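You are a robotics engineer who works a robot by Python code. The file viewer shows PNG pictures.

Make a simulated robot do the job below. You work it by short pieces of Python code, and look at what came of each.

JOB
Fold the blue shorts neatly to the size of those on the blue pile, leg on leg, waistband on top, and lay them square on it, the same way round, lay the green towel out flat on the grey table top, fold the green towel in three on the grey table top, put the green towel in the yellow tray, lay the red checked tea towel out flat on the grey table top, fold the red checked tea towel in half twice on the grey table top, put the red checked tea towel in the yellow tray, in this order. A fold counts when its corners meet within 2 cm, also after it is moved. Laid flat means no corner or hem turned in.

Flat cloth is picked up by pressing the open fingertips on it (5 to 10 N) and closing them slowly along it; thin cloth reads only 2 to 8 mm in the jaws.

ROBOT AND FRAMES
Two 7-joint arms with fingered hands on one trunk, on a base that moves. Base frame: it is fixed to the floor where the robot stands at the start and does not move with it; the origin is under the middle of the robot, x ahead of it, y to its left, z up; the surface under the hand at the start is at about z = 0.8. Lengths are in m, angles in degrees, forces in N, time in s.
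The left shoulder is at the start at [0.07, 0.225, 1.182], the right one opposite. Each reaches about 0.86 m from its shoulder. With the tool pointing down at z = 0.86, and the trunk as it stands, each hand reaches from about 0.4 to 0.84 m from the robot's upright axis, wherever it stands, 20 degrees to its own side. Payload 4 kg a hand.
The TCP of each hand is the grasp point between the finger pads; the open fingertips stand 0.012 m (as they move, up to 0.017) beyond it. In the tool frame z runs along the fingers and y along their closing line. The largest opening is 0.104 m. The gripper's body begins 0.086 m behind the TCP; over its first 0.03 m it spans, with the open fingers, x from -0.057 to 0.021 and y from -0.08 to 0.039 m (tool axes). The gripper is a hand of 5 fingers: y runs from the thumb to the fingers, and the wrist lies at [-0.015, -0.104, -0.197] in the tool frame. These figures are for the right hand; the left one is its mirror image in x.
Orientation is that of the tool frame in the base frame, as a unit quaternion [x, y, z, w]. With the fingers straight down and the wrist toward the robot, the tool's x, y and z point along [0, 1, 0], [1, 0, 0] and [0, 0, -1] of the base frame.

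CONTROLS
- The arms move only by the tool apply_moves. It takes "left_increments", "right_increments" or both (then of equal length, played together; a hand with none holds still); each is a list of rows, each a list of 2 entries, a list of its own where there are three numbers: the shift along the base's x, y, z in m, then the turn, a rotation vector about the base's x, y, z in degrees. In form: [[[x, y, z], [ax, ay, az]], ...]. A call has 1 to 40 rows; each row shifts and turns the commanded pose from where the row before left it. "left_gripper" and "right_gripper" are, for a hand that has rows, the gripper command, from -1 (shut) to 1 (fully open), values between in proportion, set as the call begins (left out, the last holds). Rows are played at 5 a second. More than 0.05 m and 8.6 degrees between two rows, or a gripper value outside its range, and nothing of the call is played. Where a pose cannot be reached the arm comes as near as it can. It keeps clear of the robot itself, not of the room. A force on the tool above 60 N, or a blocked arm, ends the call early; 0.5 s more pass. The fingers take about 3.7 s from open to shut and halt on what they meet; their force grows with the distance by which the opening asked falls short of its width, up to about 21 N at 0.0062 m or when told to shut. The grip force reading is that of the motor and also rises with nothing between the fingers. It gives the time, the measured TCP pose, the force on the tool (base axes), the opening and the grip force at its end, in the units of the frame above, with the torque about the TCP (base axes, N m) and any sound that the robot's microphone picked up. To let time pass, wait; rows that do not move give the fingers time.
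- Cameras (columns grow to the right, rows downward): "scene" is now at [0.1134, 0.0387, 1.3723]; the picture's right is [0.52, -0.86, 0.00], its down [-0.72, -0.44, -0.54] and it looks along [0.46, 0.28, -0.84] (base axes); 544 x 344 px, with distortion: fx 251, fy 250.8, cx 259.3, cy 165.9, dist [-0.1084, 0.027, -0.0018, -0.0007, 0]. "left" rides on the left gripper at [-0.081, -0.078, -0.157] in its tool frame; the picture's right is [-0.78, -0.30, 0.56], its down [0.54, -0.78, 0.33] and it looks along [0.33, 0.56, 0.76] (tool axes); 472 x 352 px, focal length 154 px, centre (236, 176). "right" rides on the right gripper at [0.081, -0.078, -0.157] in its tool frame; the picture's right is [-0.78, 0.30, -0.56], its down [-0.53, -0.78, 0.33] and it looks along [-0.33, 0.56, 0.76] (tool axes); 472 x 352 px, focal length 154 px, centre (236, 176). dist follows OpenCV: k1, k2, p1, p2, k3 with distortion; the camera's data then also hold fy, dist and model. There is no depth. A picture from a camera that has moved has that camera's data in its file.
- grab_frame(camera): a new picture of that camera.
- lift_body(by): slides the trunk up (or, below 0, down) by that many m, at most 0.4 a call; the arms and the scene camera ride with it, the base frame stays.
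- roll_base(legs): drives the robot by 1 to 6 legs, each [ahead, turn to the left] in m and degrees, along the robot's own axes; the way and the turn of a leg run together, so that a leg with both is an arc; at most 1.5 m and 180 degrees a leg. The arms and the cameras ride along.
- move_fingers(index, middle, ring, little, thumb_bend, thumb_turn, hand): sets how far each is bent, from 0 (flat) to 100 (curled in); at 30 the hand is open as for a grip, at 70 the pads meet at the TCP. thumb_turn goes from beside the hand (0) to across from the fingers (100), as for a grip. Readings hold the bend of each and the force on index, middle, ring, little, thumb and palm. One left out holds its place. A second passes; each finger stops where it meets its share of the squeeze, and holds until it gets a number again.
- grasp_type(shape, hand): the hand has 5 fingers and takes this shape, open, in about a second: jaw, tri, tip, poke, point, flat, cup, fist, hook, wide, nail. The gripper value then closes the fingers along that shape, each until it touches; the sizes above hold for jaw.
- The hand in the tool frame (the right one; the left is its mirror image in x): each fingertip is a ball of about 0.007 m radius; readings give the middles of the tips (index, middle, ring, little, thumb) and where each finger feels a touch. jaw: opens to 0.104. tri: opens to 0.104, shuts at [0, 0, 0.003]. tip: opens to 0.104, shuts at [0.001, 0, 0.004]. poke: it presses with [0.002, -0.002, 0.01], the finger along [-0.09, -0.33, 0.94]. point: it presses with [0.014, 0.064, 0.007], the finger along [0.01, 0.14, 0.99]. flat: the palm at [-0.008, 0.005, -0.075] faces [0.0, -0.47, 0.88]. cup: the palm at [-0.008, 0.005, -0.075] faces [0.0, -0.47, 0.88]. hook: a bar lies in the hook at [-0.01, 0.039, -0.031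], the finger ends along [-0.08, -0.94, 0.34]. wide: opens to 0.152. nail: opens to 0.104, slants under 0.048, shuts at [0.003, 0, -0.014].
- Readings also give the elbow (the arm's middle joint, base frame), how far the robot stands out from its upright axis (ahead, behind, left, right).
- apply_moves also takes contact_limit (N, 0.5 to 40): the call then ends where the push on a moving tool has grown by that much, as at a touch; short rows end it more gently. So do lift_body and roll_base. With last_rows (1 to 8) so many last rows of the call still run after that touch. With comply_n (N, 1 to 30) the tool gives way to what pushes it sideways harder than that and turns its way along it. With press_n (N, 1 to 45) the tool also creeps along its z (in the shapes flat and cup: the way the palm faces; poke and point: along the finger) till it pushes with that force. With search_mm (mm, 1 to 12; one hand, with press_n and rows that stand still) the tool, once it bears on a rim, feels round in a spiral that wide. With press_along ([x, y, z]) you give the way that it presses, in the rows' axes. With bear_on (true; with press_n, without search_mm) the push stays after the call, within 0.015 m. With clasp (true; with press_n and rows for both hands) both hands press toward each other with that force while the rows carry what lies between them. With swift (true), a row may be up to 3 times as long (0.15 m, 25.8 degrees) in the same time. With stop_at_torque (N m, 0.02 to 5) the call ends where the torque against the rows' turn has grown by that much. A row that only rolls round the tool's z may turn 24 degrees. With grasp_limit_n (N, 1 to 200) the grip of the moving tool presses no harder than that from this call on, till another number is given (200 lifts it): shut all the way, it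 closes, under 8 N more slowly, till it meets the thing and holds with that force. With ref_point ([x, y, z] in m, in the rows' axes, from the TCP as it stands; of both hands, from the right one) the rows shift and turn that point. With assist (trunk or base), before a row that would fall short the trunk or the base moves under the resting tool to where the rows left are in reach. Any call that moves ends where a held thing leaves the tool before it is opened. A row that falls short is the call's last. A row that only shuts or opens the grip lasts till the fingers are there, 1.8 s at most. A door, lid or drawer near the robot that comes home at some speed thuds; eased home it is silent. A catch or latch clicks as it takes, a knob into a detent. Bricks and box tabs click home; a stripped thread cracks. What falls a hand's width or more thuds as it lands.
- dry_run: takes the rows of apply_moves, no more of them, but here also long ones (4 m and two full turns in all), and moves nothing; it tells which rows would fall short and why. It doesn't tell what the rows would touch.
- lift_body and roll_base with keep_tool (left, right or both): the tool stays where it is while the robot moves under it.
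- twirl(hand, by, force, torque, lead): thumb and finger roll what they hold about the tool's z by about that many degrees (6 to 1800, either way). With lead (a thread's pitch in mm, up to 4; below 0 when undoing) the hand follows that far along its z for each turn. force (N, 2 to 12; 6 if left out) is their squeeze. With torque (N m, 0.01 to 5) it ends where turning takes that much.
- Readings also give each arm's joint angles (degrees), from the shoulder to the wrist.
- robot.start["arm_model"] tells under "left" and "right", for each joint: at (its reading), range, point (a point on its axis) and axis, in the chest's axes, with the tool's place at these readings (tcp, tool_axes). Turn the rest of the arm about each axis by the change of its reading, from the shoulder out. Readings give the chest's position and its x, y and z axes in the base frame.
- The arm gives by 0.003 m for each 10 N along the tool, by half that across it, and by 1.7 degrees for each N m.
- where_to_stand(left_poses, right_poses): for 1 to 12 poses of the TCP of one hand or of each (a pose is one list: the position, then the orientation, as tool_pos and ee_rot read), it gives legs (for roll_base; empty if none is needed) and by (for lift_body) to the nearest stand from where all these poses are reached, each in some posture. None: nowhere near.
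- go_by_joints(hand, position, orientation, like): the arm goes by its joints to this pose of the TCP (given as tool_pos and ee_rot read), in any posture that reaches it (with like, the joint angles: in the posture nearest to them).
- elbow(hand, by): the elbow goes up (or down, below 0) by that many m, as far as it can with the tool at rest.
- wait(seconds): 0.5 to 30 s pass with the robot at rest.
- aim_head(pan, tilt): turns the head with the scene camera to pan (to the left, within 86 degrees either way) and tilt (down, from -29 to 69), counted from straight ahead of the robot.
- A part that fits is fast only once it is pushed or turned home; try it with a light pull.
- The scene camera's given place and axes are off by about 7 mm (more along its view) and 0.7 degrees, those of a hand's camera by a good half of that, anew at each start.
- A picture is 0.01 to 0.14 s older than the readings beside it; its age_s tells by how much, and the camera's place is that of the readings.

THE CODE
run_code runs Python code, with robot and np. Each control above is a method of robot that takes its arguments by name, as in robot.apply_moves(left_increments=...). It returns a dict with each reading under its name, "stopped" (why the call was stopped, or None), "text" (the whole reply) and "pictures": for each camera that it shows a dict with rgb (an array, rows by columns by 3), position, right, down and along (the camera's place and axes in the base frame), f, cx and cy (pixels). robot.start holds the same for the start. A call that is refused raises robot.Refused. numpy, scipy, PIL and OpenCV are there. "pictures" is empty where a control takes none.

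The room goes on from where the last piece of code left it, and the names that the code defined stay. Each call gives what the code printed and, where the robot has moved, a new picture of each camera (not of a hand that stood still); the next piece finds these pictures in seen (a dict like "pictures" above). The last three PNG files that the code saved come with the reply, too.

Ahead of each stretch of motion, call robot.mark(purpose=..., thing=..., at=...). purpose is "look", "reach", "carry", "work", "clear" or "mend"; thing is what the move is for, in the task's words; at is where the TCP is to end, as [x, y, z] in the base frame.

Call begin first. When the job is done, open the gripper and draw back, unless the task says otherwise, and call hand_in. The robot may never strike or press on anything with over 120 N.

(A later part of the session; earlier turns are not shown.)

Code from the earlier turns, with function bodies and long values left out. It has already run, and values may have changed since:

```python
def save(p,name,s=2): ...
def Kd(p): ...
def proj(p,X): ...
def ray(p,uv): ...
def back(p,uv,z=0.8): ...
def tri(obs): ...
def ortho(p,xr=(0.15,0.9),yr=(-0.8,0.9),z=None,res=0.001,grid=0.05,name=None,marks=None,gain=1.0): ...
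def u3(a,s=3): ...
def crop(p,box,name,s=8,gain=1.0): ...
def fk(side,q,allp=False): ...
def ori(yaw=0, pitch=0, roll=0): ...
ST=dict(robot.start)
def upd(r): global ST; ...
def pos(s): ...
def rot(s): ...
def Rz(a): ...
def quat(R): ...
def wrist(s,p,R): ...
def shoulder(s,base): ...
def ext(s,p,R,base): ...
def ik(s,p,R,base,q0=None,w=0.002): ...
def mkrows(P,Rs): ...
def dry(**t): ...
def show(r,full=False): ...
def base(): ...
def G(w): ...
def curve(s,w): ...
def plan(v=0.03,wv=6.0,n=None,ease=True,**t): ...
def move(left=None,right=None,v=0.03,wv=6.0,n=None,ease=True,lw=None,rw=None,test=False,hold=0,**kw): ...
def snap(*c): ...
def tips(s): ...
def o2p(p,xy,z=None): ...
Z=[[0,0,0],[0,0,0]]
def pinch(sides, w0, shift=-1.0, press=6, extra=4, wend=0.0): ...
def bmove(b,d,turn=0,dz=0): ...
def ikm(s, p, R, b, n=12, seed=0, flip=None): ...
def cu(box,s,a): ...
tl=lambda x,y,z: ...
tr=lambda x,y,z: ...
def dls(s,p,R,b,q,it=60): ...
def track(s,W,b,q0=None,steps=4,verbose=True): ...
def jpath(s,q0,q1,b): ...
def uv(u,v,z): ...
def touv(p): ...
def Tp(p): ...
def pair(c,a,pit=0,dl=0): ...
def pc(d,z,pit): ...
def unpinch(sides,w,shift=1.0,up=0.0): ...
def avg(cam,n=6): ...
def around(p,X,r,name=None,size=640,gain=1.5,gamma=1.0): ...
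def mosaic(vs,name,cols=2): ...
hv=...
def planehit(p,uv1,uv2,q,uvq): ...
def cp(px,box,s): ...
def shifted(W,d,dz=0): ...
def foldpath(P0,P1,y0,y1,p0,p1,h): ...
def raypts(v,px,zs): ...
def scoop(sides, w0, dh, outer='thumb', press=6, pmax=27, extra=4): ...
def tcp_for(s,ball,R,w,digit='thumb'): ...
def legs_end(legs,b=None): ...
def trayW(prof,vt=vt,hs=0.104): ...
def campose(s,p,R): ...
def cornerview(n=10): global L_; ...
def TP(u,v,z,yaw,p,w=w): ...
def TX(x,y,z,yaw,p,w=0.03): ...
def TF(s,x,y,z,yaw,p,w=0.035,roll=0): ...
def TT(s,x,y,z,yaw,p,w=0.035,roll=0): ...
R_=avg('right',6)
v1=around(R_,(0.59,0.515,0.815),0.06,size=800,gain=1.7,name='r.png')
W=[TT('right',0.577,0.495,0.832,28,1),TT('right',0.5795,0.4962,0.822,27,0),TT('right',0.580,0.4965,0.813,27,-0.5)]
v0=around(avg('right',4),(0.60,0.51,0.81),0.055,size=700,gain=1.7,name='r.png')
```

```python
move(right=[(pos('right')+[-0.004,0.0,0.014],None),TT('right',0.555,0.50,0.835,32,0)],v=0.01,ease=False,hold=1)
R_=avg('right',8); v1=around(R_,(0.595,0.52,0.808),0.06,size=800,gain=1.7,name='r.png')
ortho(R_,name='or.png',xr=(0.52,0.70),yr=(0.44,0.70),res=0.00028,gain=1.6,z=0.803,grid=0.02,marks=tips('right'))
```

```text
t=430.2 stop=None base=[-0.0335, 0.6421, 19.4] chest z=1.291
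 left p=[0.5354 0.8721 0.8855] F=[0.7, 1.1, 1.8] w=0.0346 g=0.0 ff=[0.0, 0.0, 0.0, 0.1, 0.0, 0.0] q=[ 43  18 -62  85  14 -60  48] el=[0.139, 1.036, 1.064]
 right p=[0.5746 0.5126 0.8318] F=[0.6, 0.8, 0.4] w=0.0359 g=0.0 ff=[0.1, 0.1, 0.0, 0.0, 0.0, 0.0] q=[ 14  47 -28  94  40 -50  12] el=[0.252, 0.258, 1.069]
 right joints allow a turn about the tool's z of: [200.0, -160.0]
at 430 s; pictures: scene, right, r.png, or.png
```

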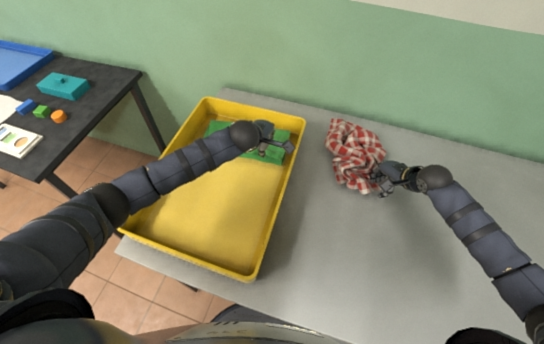

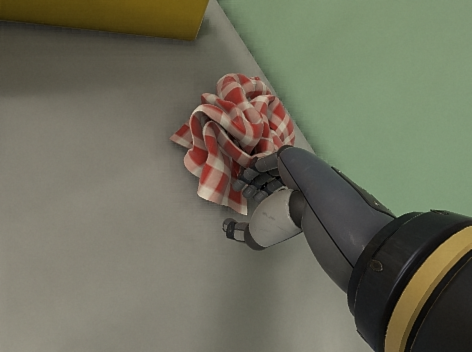

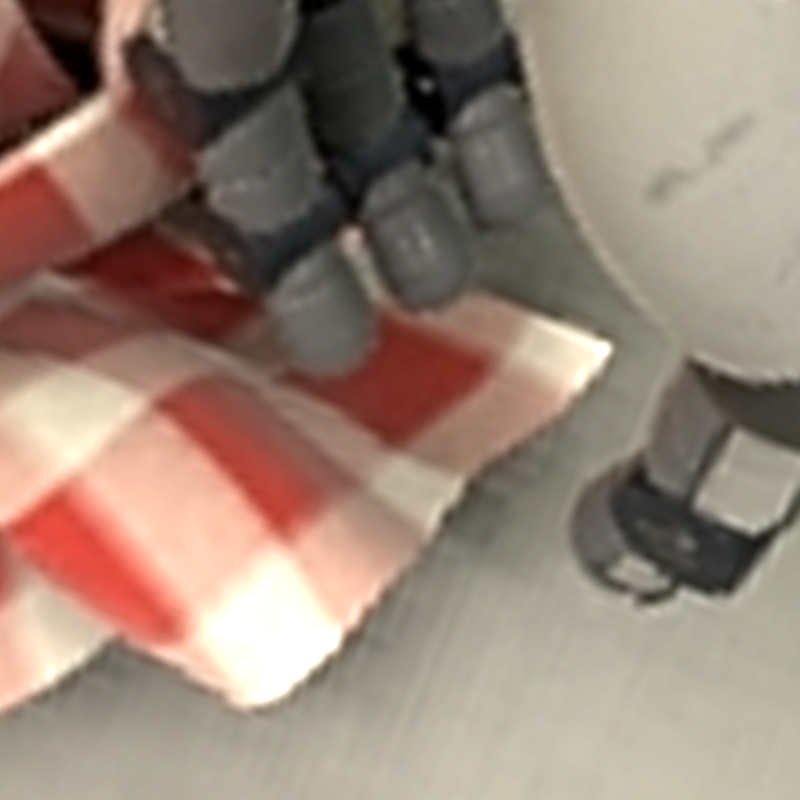

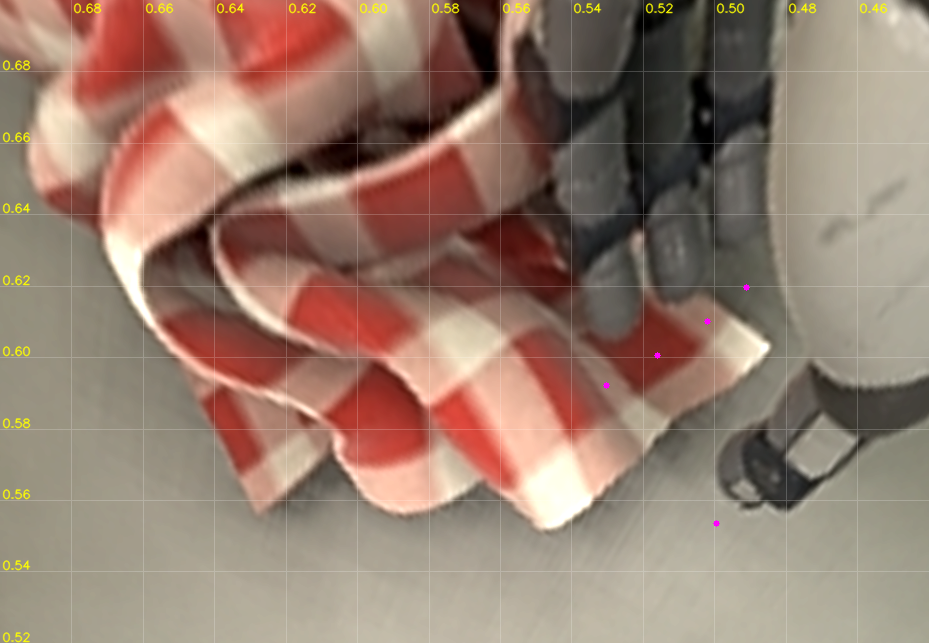

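```python
W=[TF('right',0.603,0.517,0.822,33,-3),TF('right',0.606,0.5165,0.812,33,-4)]
move(right=W,v=0.008,ease=False)
show(robot.apply_moves(right_increments=[Z]*5,press_n=7))
robot.mark(purpose='work',thing='red checked tea towel',at=list(pos('right')+[-0.068,-0.042,0]))
rows=[[[-0.85*d,-0.52*d,0],[0,0,0]] for d in (0.005,0.01,0.013,0.015,0.015,0.014,0.008)]
show(robot.apply_moves(right_increments=rows,press_n=7))
R_=avg('right',8); v1=around(R_,(0.55,0.49,0.808),0.07,size=800,gain=1.7,name='r.png')
ortho(R_,name='or.png',xr=(0.48,0.68),yr=(0.41,0.67),res=0.00028,gain=1.6,z=0.803,grid=0.02,marks=tips('right'))
```

```text
t=431.2 stop=None base=[-0.0335, 0.6421, 19.4] chest z=1.291
 left p=[0.5354 0.8721 0.8854] F=[0.9, 0.7, 1.6] w=0.0346 g=0.1 ff=[0.1, 0.0, 0.0, 0.0, 0.0, 0.0] q=[ 43  18 -62  85  14 -60  48] el=[0.139, 1.036, 1.064]
 right p=[0.584  0.5059 0.8171] F=[0.7, 0.9, 0.5] w=0.0359 g=0.1 ff=[0.1, 0.1, 0.1, 0.0, 0.1, 0.0] q=[ 18  46 -30  87  45 -51   6] el=[0.266, 0.268, 1.07]
 right joints allow a turn about the tool's z of: [170.0, -100.0]
t=432.6 stop=None base=[-0.0335, 0.6421, 19.4] chest z=1.291
 left p=[0.5348 0.8721 0.8856] F=[0.6, 0.5, 1.7] w=0.0346 g=0.2 ff=[0.1, 0.0, 0.1, 0.0, 0.0, 0.0] q=[ 43  18 -62  85  14 -60  48] el=[0.139, 1.035, 1.064]
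 right p=[0.5845 0.5061 0.8135] F=[-0.6, 2.3, 7.1] w=0.0361 g=0.0 ff=[0.1, 0.0, 0.0, 0.0, 0.0, 0.1] q=[ 17  45 -30  86  45 -50   5] el=[0.265, 0.269, 1.068]
 right joints allow a turn about the tool's z of: [160.0, -100.0]
t=434.4 stop=None base=[-0.0335, 0.6421, 19.4] chest z=1.291
 left p=[0.535  0.8721 0.8857] F=[0.6, 0.5, 1.7] w=0.0346 g=0.1 ff=[0.0, 0.0, 0.0, 0.1, 0.1, 0.0] q=[ 43  18 -62  85  14 -60  48] el=[0.139, 1.036, 1.064]
 right p=[0.5165 0.4654 0.8141] F=[0.9, 1.6, 4.8] w=0.0356 g=0.1 ff=[0.1, 0.1, 0.0, 0.1, 0.0, 0.1] q=[  2  55 -25 100  44 -45  12] el=[0.217, 0.211, 1.096]
 right joints allow a turn about the tool's z of: [230.0, -180.0]
at 434 s; pictures: scene, right, r.png, or.png
```

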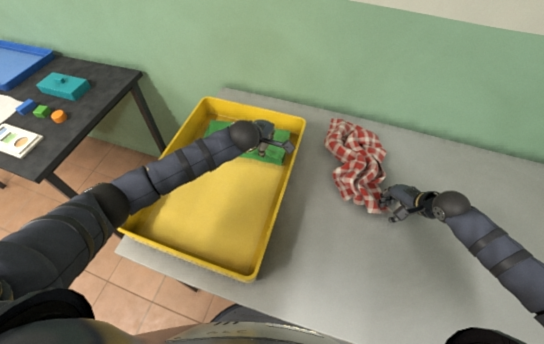

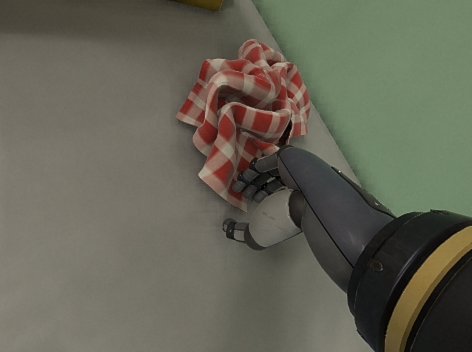

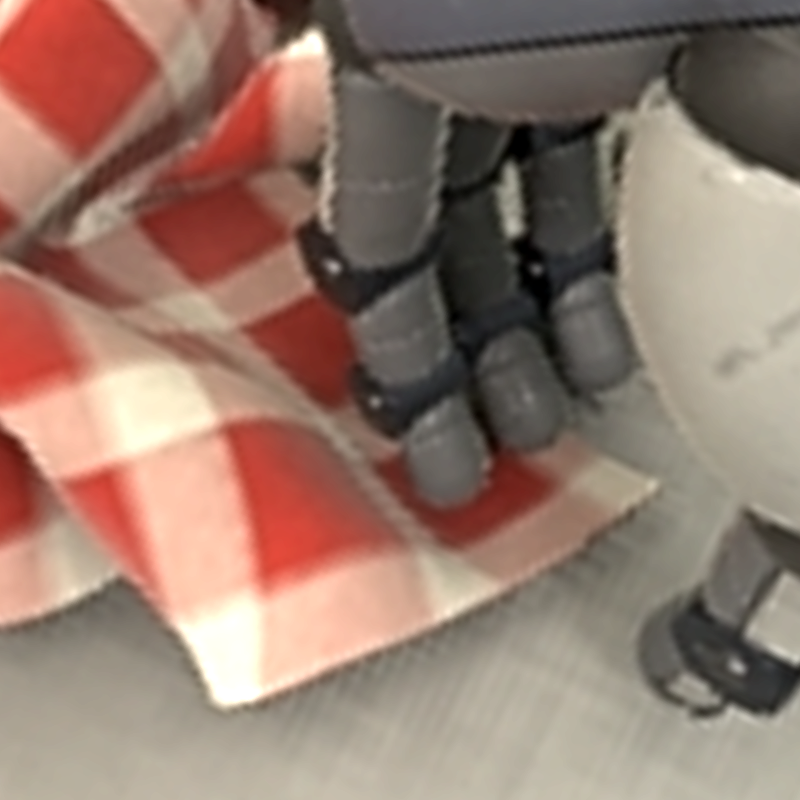

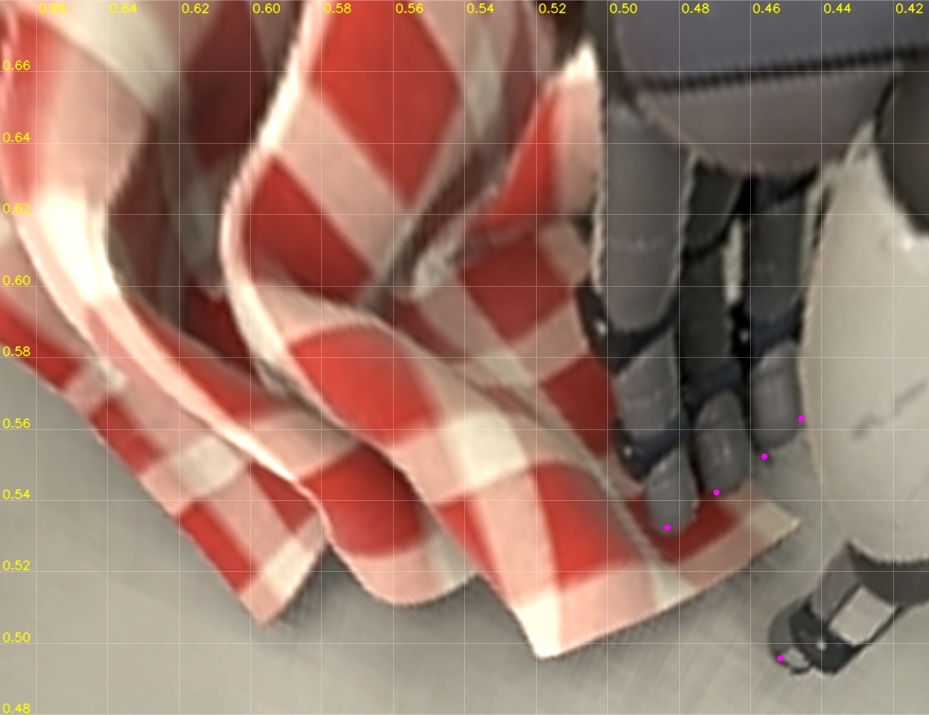

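```python
p=pos('right'); n_=np.array([0.85,0.53,0])
robot.mark(purpose='reach',thing='red checked tea towel',at=list(p+0.035*n_))
move(right=[(p+[0,0,0.011],ori(33,-3)),(p+0.016*n_+[0,0,0.012],ori(32,0)),(p+0.0195*n_+[0,0,0.002],ori(32,0.5))],v=0.008,ease=False)
show(robot.apply_moves(right_increments=[Z]*5,press_n=9))
v0=around(avg('right',4),(0.54,0.475,0.81),0.055,size=700,gain=1.7); print(tips('right'))
pinch(['right'],0.035,shift=+1,press=9)
R_=avg('right',6); v1=around(R_,(0.545,0.48,0.815),0.055,size=700,gain=1.7)
mosaic([v0,v1],'m1.png')
```

```text
t=435.9 stop=None base=[-0.0335, 0.6421, 19.4] chest z=1.291
 left p=[0.5354 0.872  0.8855] F=[0.0, 0.5, 0.8] w=0.0346 g=0.1 ff=[0.0, 0.0, 0.0, 0.0, 0.1, 0.0] q=[ 43  18 -62  85  14 -60  48] el=[0.139, 1.036, 1.064]
 right p=[0.532 0.474 0.813] F=[0.9, 0.9, 0.1] w=0.0356 g=0.1 ff=[0.0, 0.0, 0.1, 0.0, 0.1, 0.0] q=[  2  53 -24  99  40 -42  14] el=[0.215, 0.219, 1.086]
 right joints allow a turn about the tool's z of: [220.0, -180.0]
t=437.4 stop=None base=[-0.0335, 0.6421, 19.4] chest z=1.291
 left p=[0.5344 0.8722 0.8858] F=[-0.4, 0.5, 0.1] w=0.0346 g=0.0 ff=[0.0, 0.0, 0.0, 0.0, 0.0, 0.1] q=[ 43  18 -62  85  14 -60  48] el=[0.139, 1.035, 1.064]
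 right p=[0.533  0.475  0.8123] F=[-0.1, 0.0, 9.4] w=0.0341 g=0.0 ff=[0.0, 0.1, 0.1, 0.1, 5.9, 0.1] q=[  2  52 -24  98  40 -42  14] el=[0.215, 0.22, 1.084]
 right joints allow a turn about the tool's z of: [220.0, -180.0]
[[0.552  0.4931 0.8082]
 [0.5589 0.4798 0.8085]
 [0.5686 0.4649 0.8124]
 [0.5781 0.4539 0.8261]
 [0.512  0.4618 0.8092]]
t=439.5 stop=None base=[-0.0335, 0.6421, 19.4] chest z=1.291
 left p=[0.5345 0.8725 0.886 ] F=[-0.7, 0.2, 0.8] w=0.0346 g=0.0 ff=[0.1, 0.0, 0.0, 0.0, 0.0, 0.1] q=[ 43  18 -62  85  14 -60  48] el=[0.139, 1.036, 1.064]
 right p=[0.5454 0.4833 0.8124] F=[-1.1, 1.5, 8.9] w=0.0000 g=21.1 ff=[0.0, 0.0, 0.1, 0.0, 0.8, 0.0] q=[  5  51 -25  96  40 -43  12] el=[0.224, 0.23, 1.078]
 right joints allow a turn about the tool's z of: [220.0, -170.0]
at 440 s; pictures: scene, right, m1.png
```

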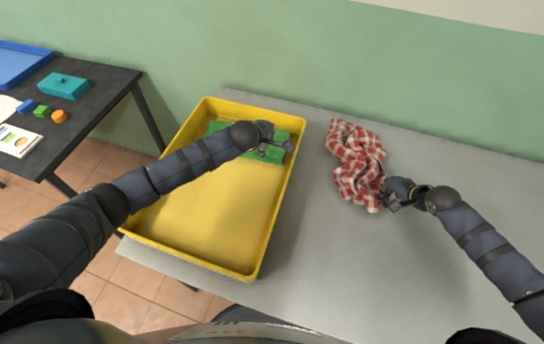

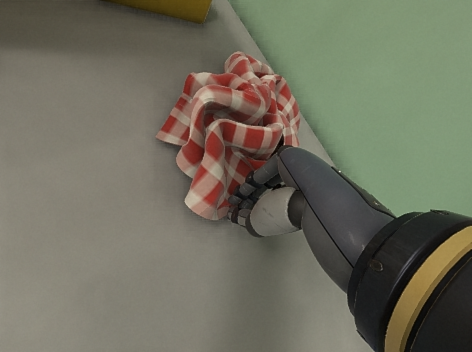

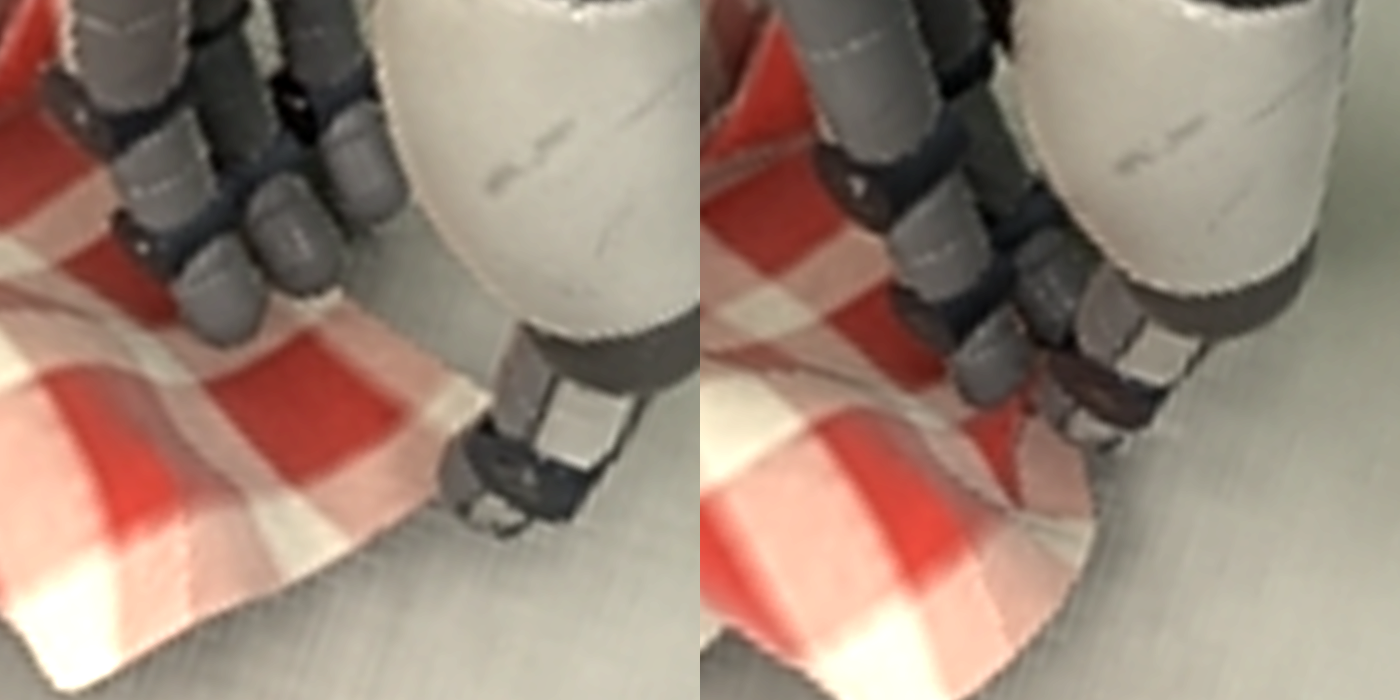

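```python
p=pos('right')
robot.mark(purpose='work',thing='red checked tea towel',at=[0.52,0.42,0.93])
move(right=[(p+[-0.002,-0.004,0.03],ori(30,4)),((0.52,0.43,0.92),ori(24,12))],v=0.014,hold=1)
R_=avg('right',6); S_=avg('scene',6)
v0=around(R_,pos('right')+[0,0.01,-0.01],0.05,size=700,gain=1.7); v1=around(R_,(0.58,0.53,0.84),0.17,size=700,gain=1.7)
mosaic([v0,v1],'m1.png')
```

```text
t=442.1 stop=None base=[-0.0335, 0.6421, 19.4] chest z=1.291
 left p=[0.5353 0.872  0.8855] F=[-0.1, 0.4, 0.7] w=0.0346 g=0.0 ff=[0.0, 0.1, 0.0, 0.1, 0.0, 0.0] q=[ 43  18 -62  85  14 -60  48] el=[0.139, 1.036, 1.064]
 right p=[0.5187 0.4288 0.9144] F=[0.7, 0.7, -0.2] w=0.0000 g=21.0 ff=[0.0, 0.0, 0.1, 0.0, 0.0, 0.1] q=[-25  62   2 117  33 -37  32] el=[0.159, 0.164, 1.143]
 right joints allow a turn about the tool's z of: [140.0, -20.0]
at 442 s; pictures: scene, right, m1.png
```

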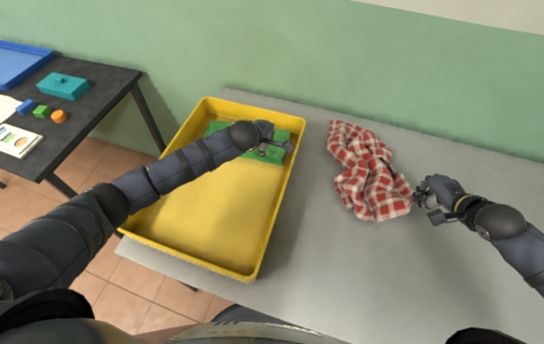

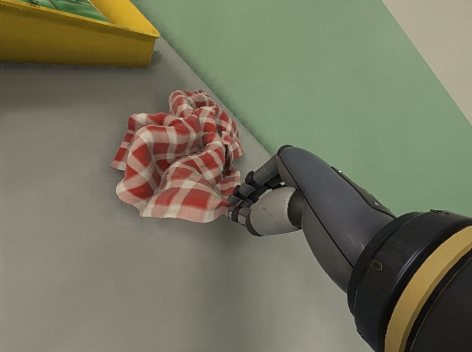

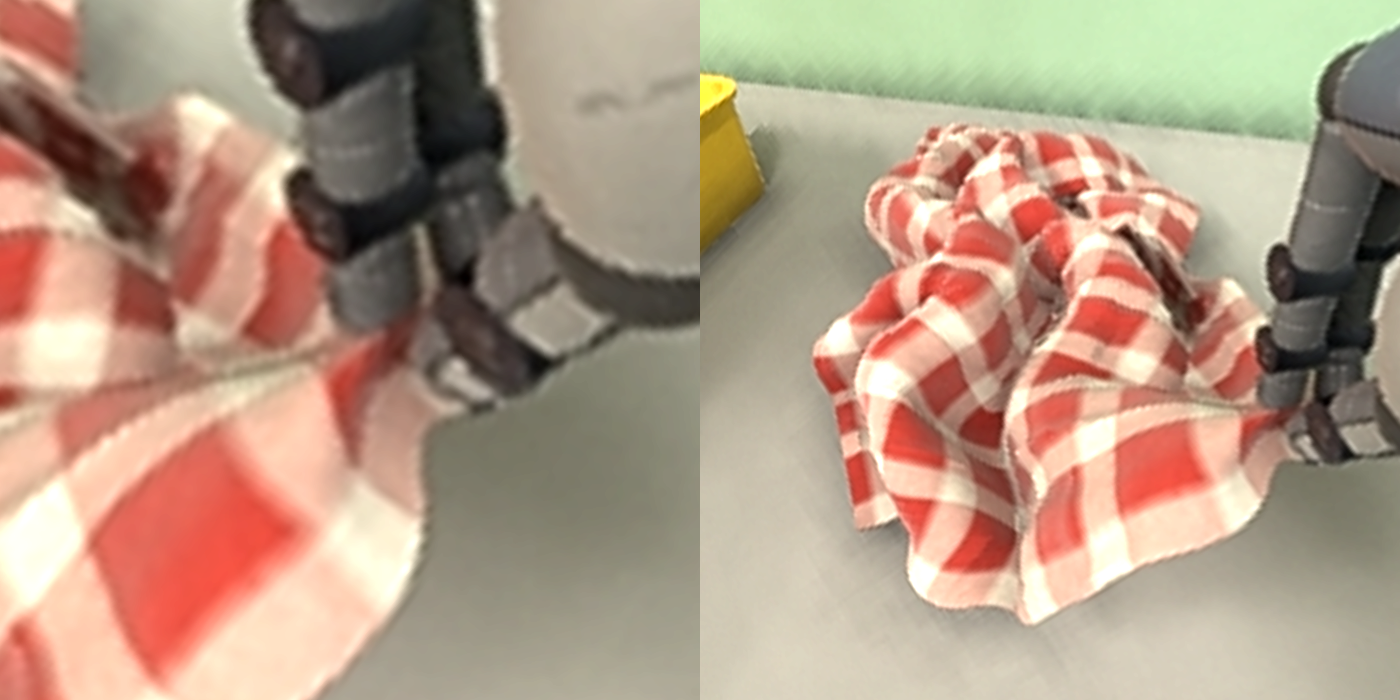

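```python
robot.mark(purpose='reach',thing='red checked tea towel',at=[0.53,0.62,0.95])
move(left=[((0.49,0.85,0.95),ori(8,6))],right=[((0.535,0.425,0.905),ori(22,14))],v=0.02)
show(robot.roll_base(legs=[[0,-20]]))
L_=avg('left',8);R_=avg('right',6); S_=avg('scene',8)
ortho(S_,name='o.png',xr=(0.35,0.85),yr=(0.15,0.8),res=0.0006,gain=1.2,z=0.806)
around(R_,(0.52,0.45,0.83),0.22,size=900,gain=1.7,name='r.png')
around(L_,(0.55,0.52,0.82),0.18,size=900,gain=1.9,name='l.png')
```

```text
t=444.2 stop=None base=[-0.0335, 0.6421, 19.4] chest z=1.291
 left p=[0.49   0.8495 0.95  ] F=[-0.1, 0.5, 0.0] w=0.0346 g=0.2 ff=[0.0, 0.0, 0.0, 0.0, 0.0, 0.0] q=[ 43  20 -60 101  15 -77  51] el=[0.134, 1.046, 1.068]
 right p=[0.5349 0.4247 0.9048] F=[-0.4, 1.0, -0.9] w=0.0000 g=21.2 ff=[0.0, 0.1, 0.0, 0.1, 0.0, 0.0] q=[-22  58   1 114  29 -35  31] el=[0.156, 0.174, 1.124]
 left joints allow a turn about the tool's z of: [200.0, -70.0] | right joints allow a turn about the tool's z of: [260.0, -20.0]
t=445.9 stop=None base=[-0.0342, 0.6413, -0.1] chest z=1.291
 left p=[0.5292 0.6616 0.9495] F=[-0.5, -0.8, 1.4] w=0.0346 g=0.0 ff=[0.1, 0.0, 0.0, 0.1, 0.0, 0.1] q=[ 43  20 -60 101  15 -77  51] el=[0.26, 0.966, 1.068]
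 right p=[0.4282 0.2456 0.9044] F=[0.3, 0.3, -1.0] w=0.0000 g=21.3 ff=[0.0, 0.0, 0.0, 0.0, 0.0, 0.1] q=[-22  58   1 114  29 -35  31] el=[-0.014, 0.137, 1.123]
at 446 s; pictures: scene, right, left, o.png, r.png, l.png
```

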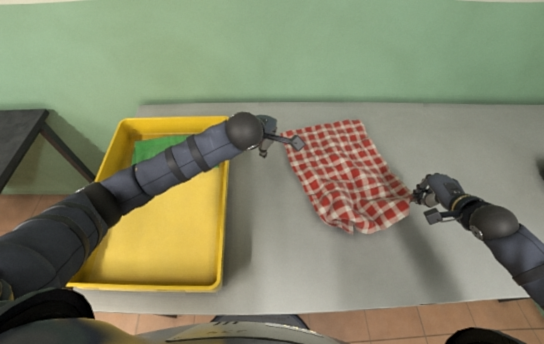

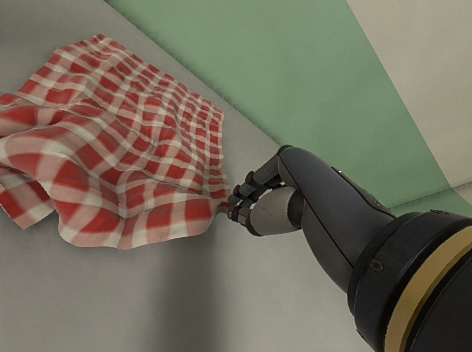

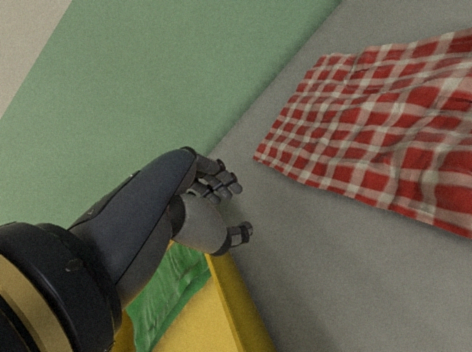

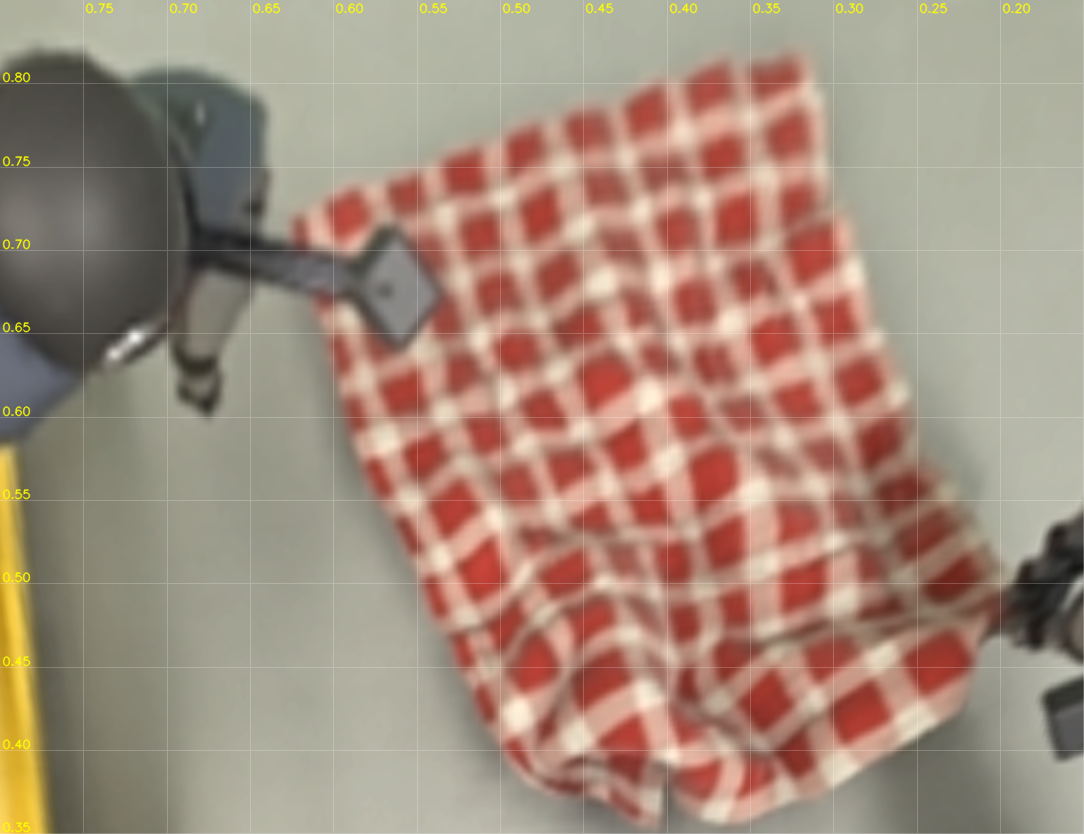

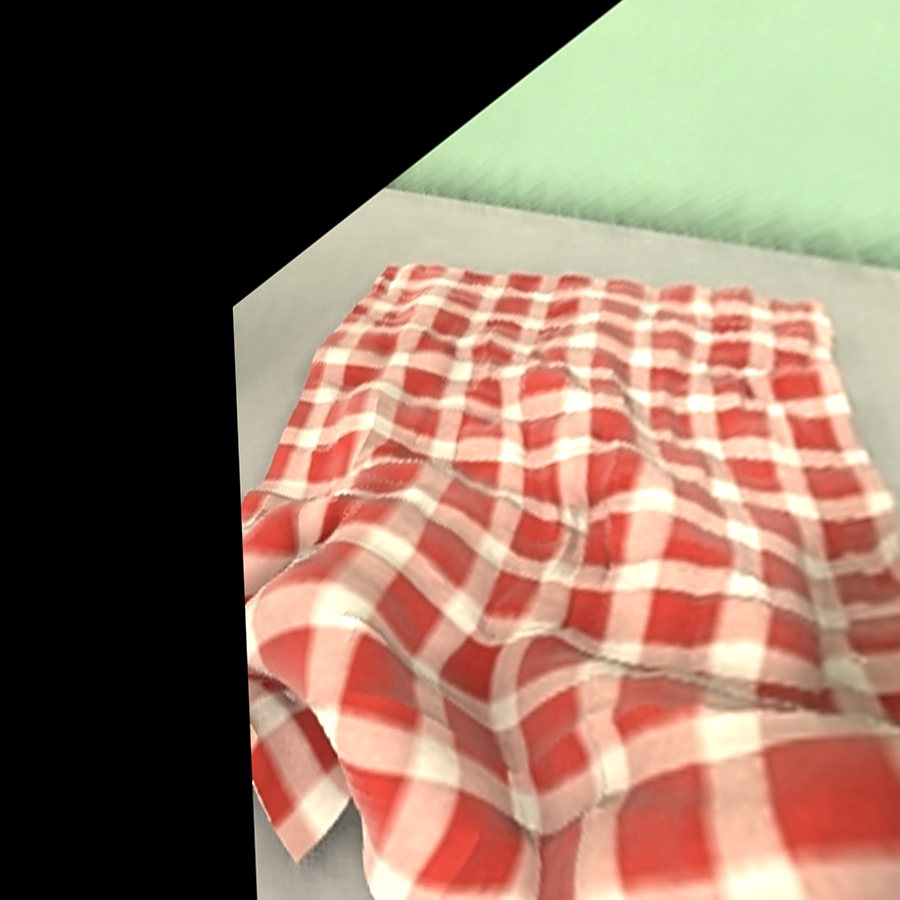

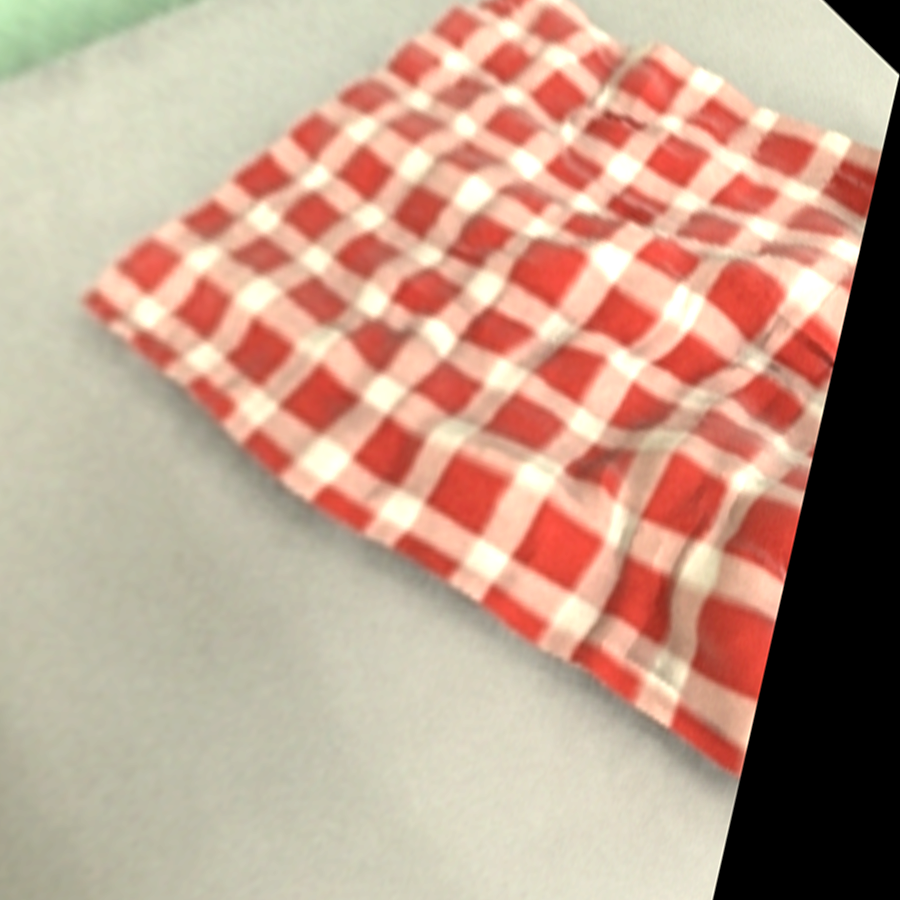

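```python
import inspect
S_=avg('scene',4); L_=avg('left',3); R_=avg('right',3)
ortho(S_,name='o.png',xr=(0.2,0.95),yr=(0.0,0.8),z=0.803,res=0.001,grid=0.05)
save(L_['rgb'] if False else L_,'l.png') if False else None
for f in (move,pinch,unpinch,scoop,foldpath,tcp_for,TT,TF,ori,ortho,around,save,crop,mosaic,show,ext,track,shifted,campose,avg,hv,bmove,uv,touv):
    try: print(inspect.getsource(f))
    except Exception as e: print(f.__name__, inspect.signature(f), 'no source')
```

```text
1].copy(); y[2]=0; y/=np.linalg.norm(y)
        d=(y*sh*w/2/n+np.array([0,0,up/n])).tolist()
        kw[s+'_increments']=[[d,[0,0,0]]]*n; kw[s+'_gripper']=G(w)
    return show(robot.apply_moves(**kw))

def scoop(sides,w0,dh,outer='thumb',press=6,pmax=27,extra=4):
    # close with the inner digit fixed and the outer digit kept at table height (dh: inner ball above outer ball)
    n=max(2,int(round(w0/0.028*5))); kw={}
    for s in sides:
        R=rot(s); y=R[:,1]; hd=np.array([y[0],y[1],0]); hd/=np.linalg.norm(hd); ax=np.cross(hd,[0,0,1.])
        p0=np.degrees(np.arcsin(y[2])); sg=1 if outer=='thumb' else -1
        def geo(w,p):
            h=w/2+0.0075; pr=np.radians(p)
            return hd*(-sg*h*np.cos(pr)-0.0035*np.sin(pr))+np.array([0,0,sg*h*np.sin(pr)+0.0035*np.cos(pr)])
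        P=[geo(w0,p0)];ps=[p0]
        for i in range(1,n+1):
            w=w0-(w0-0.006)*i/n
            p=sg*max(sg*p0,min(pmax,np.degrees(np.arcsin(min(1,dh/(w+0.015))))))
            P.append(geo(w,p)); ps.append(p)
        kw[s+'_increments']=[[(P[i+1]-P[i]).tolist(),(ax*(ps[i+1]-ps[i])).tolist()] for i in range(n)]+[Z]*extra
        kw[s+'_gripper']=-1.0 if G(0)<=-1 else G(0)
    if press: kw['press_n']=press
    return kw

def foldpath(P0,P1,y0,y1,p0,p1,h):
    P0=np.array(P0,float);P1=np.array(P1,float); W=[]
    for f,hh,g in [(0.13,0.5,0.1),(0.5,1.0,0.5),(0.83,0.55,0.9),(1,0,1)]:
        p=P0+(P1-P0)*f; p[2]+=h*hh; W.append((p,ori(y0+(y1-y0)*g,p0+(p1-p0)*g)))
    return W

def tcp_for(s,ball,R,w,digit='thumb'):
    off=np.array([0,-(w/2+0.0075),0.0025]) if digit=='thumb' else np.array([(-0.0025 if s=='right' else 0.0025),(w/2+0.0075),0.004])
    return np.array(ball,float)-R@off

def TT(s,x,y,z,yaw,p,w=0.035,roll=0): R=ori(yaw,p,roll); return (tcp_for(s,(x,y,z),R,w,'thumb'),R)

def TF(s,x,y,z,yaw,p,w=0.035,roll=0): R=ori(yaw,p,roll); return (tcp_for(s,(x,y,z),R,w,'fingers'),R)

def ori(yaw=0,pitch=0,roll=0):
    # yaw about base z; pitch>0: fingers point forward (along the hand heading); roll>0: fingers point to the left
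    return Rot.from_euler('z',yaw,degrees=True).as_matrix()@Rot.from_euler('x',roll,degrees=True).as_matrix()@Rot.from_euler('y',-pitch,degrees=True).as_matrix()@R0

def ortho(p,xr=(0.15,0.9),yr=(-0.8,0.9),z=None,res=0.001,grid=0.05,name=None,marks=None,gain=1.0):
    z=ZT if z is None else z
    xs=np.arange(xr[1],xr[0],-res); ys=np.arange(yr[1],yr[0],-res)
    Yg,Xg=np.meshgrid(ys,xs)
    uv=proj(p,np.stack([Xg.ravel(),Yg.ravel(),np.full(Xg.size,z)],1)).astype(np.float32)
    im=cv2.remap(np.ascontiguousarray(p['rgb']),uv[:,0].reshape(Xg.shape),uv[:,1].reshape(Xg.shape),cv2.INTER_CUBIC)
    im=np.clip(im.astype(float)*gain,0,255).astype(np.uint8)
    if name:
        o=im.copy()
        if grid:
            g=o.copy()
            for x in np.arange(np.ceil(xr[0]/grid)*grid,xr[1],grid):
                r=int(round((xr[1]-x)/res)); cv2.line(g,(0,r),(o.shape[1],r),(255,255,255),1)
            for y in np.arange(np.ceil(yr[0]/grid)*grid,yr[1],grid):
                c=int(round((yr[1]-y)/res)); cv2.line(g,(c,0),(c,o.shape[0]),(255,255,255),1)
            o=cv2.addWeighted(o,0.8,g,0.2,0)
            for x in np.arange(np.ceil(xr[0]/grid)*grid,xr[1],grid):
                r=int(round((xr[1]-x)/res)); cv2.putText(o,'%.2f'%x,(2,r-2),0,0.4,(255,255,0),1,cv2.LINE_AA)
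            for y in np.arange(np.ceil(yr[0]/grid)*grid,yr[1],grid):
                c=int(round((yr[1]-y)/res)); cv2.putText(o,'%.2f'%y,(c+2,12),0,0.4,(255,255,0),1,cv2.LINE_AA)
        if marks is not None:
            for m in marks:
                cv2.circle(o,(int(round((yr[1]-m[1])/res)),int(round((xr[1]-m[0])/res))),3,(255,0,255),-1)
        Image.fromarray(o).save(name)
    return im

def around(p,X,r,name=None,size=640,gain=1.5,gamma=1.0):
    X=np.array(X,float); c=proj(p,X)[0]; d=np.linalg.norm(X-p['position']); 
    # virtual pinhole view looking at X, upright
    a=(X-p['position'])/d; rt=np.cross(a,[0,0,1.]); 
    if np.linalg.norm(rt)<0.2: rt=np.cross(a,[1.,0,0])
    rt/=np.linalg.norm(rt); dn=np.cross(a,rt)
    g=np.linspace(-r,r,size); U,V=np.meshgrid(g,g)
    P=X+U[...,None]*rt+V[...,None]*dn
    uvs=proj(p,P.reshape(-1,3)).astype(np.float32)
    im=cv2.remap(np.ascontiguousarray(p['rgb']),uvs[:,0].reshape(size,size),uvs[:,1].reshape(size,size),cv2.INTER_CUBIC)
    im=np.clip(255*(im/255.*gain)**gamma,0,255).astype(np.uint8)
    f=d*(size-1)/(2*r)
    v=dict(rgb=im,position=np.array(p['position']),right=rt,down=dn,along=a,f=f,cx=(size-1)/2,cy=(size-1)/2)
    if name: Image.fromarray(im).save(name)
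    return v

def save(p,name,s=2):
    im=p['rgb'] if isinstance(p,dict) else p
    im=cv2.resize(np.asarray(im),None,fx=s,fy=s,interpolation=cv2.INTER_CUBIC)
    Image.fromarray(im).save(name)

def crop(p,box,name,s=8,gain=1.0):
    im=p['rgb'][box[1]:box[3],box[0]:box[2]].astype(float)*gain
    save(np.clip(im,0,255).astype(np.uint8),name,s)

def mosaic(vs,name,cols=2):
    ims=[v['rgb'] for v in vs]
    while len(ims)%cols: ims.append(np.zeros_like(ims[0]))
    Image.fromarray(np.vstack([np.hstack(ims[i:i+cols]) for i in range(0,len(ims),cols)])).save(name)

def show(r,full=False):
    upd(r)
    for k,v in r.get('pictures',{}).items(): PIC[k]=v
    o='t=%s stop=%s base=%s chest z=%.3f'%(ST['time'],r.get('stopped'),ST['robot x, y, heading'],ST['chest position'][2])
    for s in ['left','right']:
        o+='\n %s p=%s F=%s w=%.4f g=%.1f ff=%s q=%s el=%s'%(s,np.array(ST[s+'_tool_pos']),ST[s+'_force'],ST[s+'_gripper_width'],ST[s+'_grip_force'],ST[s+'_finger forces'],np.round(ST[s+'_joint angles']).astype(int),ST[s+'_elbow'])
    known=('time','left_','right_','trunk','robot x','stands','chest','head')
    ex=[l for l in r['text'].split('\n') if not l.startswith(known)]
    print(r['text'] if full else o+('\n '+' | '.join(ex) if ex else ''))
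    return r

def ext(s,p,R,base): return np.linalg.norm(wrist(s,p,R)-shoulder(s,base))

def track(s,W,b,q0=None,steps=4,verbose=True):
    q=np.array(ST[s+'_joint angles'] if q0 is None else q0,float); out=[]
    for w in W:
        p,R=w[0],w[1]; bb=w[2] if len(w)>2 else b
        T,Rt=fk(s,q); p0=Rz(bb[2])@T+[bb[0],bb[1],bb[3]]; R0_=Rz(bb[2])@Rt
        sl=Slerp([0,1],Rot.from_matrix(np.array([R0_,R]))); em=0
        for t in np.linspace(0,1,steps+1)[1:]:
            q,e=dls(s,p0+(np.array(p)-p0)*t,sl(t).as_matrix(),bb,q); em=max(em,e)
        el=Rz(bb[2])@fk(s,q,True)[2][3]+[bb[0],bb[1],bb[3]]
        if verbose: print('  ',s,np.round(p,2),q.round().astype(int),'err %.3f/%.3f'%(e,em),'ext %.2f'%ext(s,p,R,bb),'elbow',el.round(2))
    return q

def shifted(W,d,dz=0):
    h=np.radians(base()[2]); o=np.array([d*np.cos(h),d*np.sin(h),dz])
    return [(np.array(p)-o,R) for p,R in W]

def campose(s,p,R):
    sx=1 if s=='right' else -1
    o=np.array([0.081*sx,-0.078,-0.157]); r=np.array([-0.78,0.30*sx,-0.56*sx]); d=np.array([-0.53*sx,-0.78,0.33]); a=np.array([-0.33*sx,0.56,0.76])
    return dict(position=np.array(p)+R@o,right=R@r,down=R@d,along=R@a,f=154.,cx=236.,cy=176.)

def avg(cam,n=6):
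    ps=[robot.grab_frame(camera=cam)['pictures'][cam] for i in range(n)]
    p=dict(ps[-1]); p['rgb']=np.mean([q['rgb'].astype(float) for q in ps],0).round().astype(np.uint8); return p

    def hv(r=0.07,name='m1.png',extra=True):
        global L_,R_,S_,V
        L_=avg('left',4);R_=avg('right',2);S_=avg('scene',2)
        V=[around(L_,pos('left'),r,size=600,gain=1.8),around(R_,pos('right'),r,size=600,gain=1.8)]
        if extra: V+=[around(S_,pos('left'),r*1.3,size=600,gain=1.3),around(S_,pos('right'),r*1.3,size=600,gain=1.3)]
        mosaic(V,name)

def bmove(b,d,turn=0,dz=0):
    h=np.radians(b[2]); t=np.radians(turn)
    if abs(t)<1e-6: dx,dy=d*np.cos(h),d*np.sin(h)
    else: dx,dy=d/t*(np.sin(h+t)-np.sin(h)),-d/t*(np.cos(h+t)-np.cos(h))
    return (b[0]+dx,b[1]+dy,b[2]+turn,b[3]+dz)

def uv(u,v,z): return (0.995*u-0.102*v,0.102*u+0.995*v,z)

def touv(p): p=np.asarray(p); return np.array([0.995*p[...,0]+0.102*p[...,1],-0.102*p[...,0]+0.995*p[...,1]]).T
at 446 s; pictures: o.png
```

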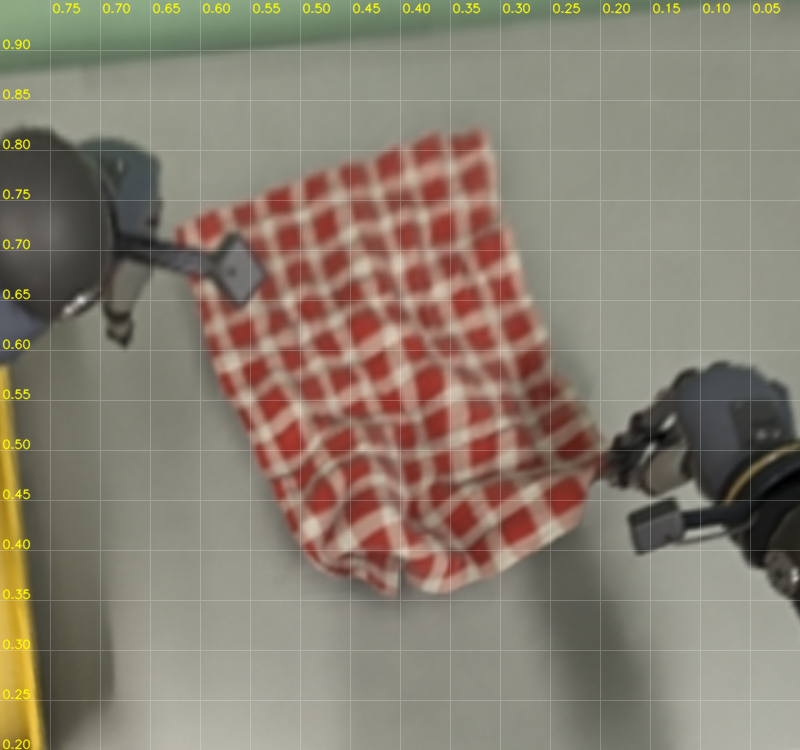

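```python
X=(0.37,0.41,0.81)
V=[around(S_,X,0.13,size=600,gain=1.3),around(L_,X,0.13,size=600,gain=1.6),around(R_,X,0.13,size=600,gain=1.6),around(R_,pos('right'),0.07,size=600,gain=1.6)]
mosaic(V,'m1.png')
save(S_,'s.png',2); 
save(np.hstack([L_['rgb'],R_['rgb']]),'lr.png',2)
```

```text
at 446 s; pictures: m1.png, s.png, lr.png
```

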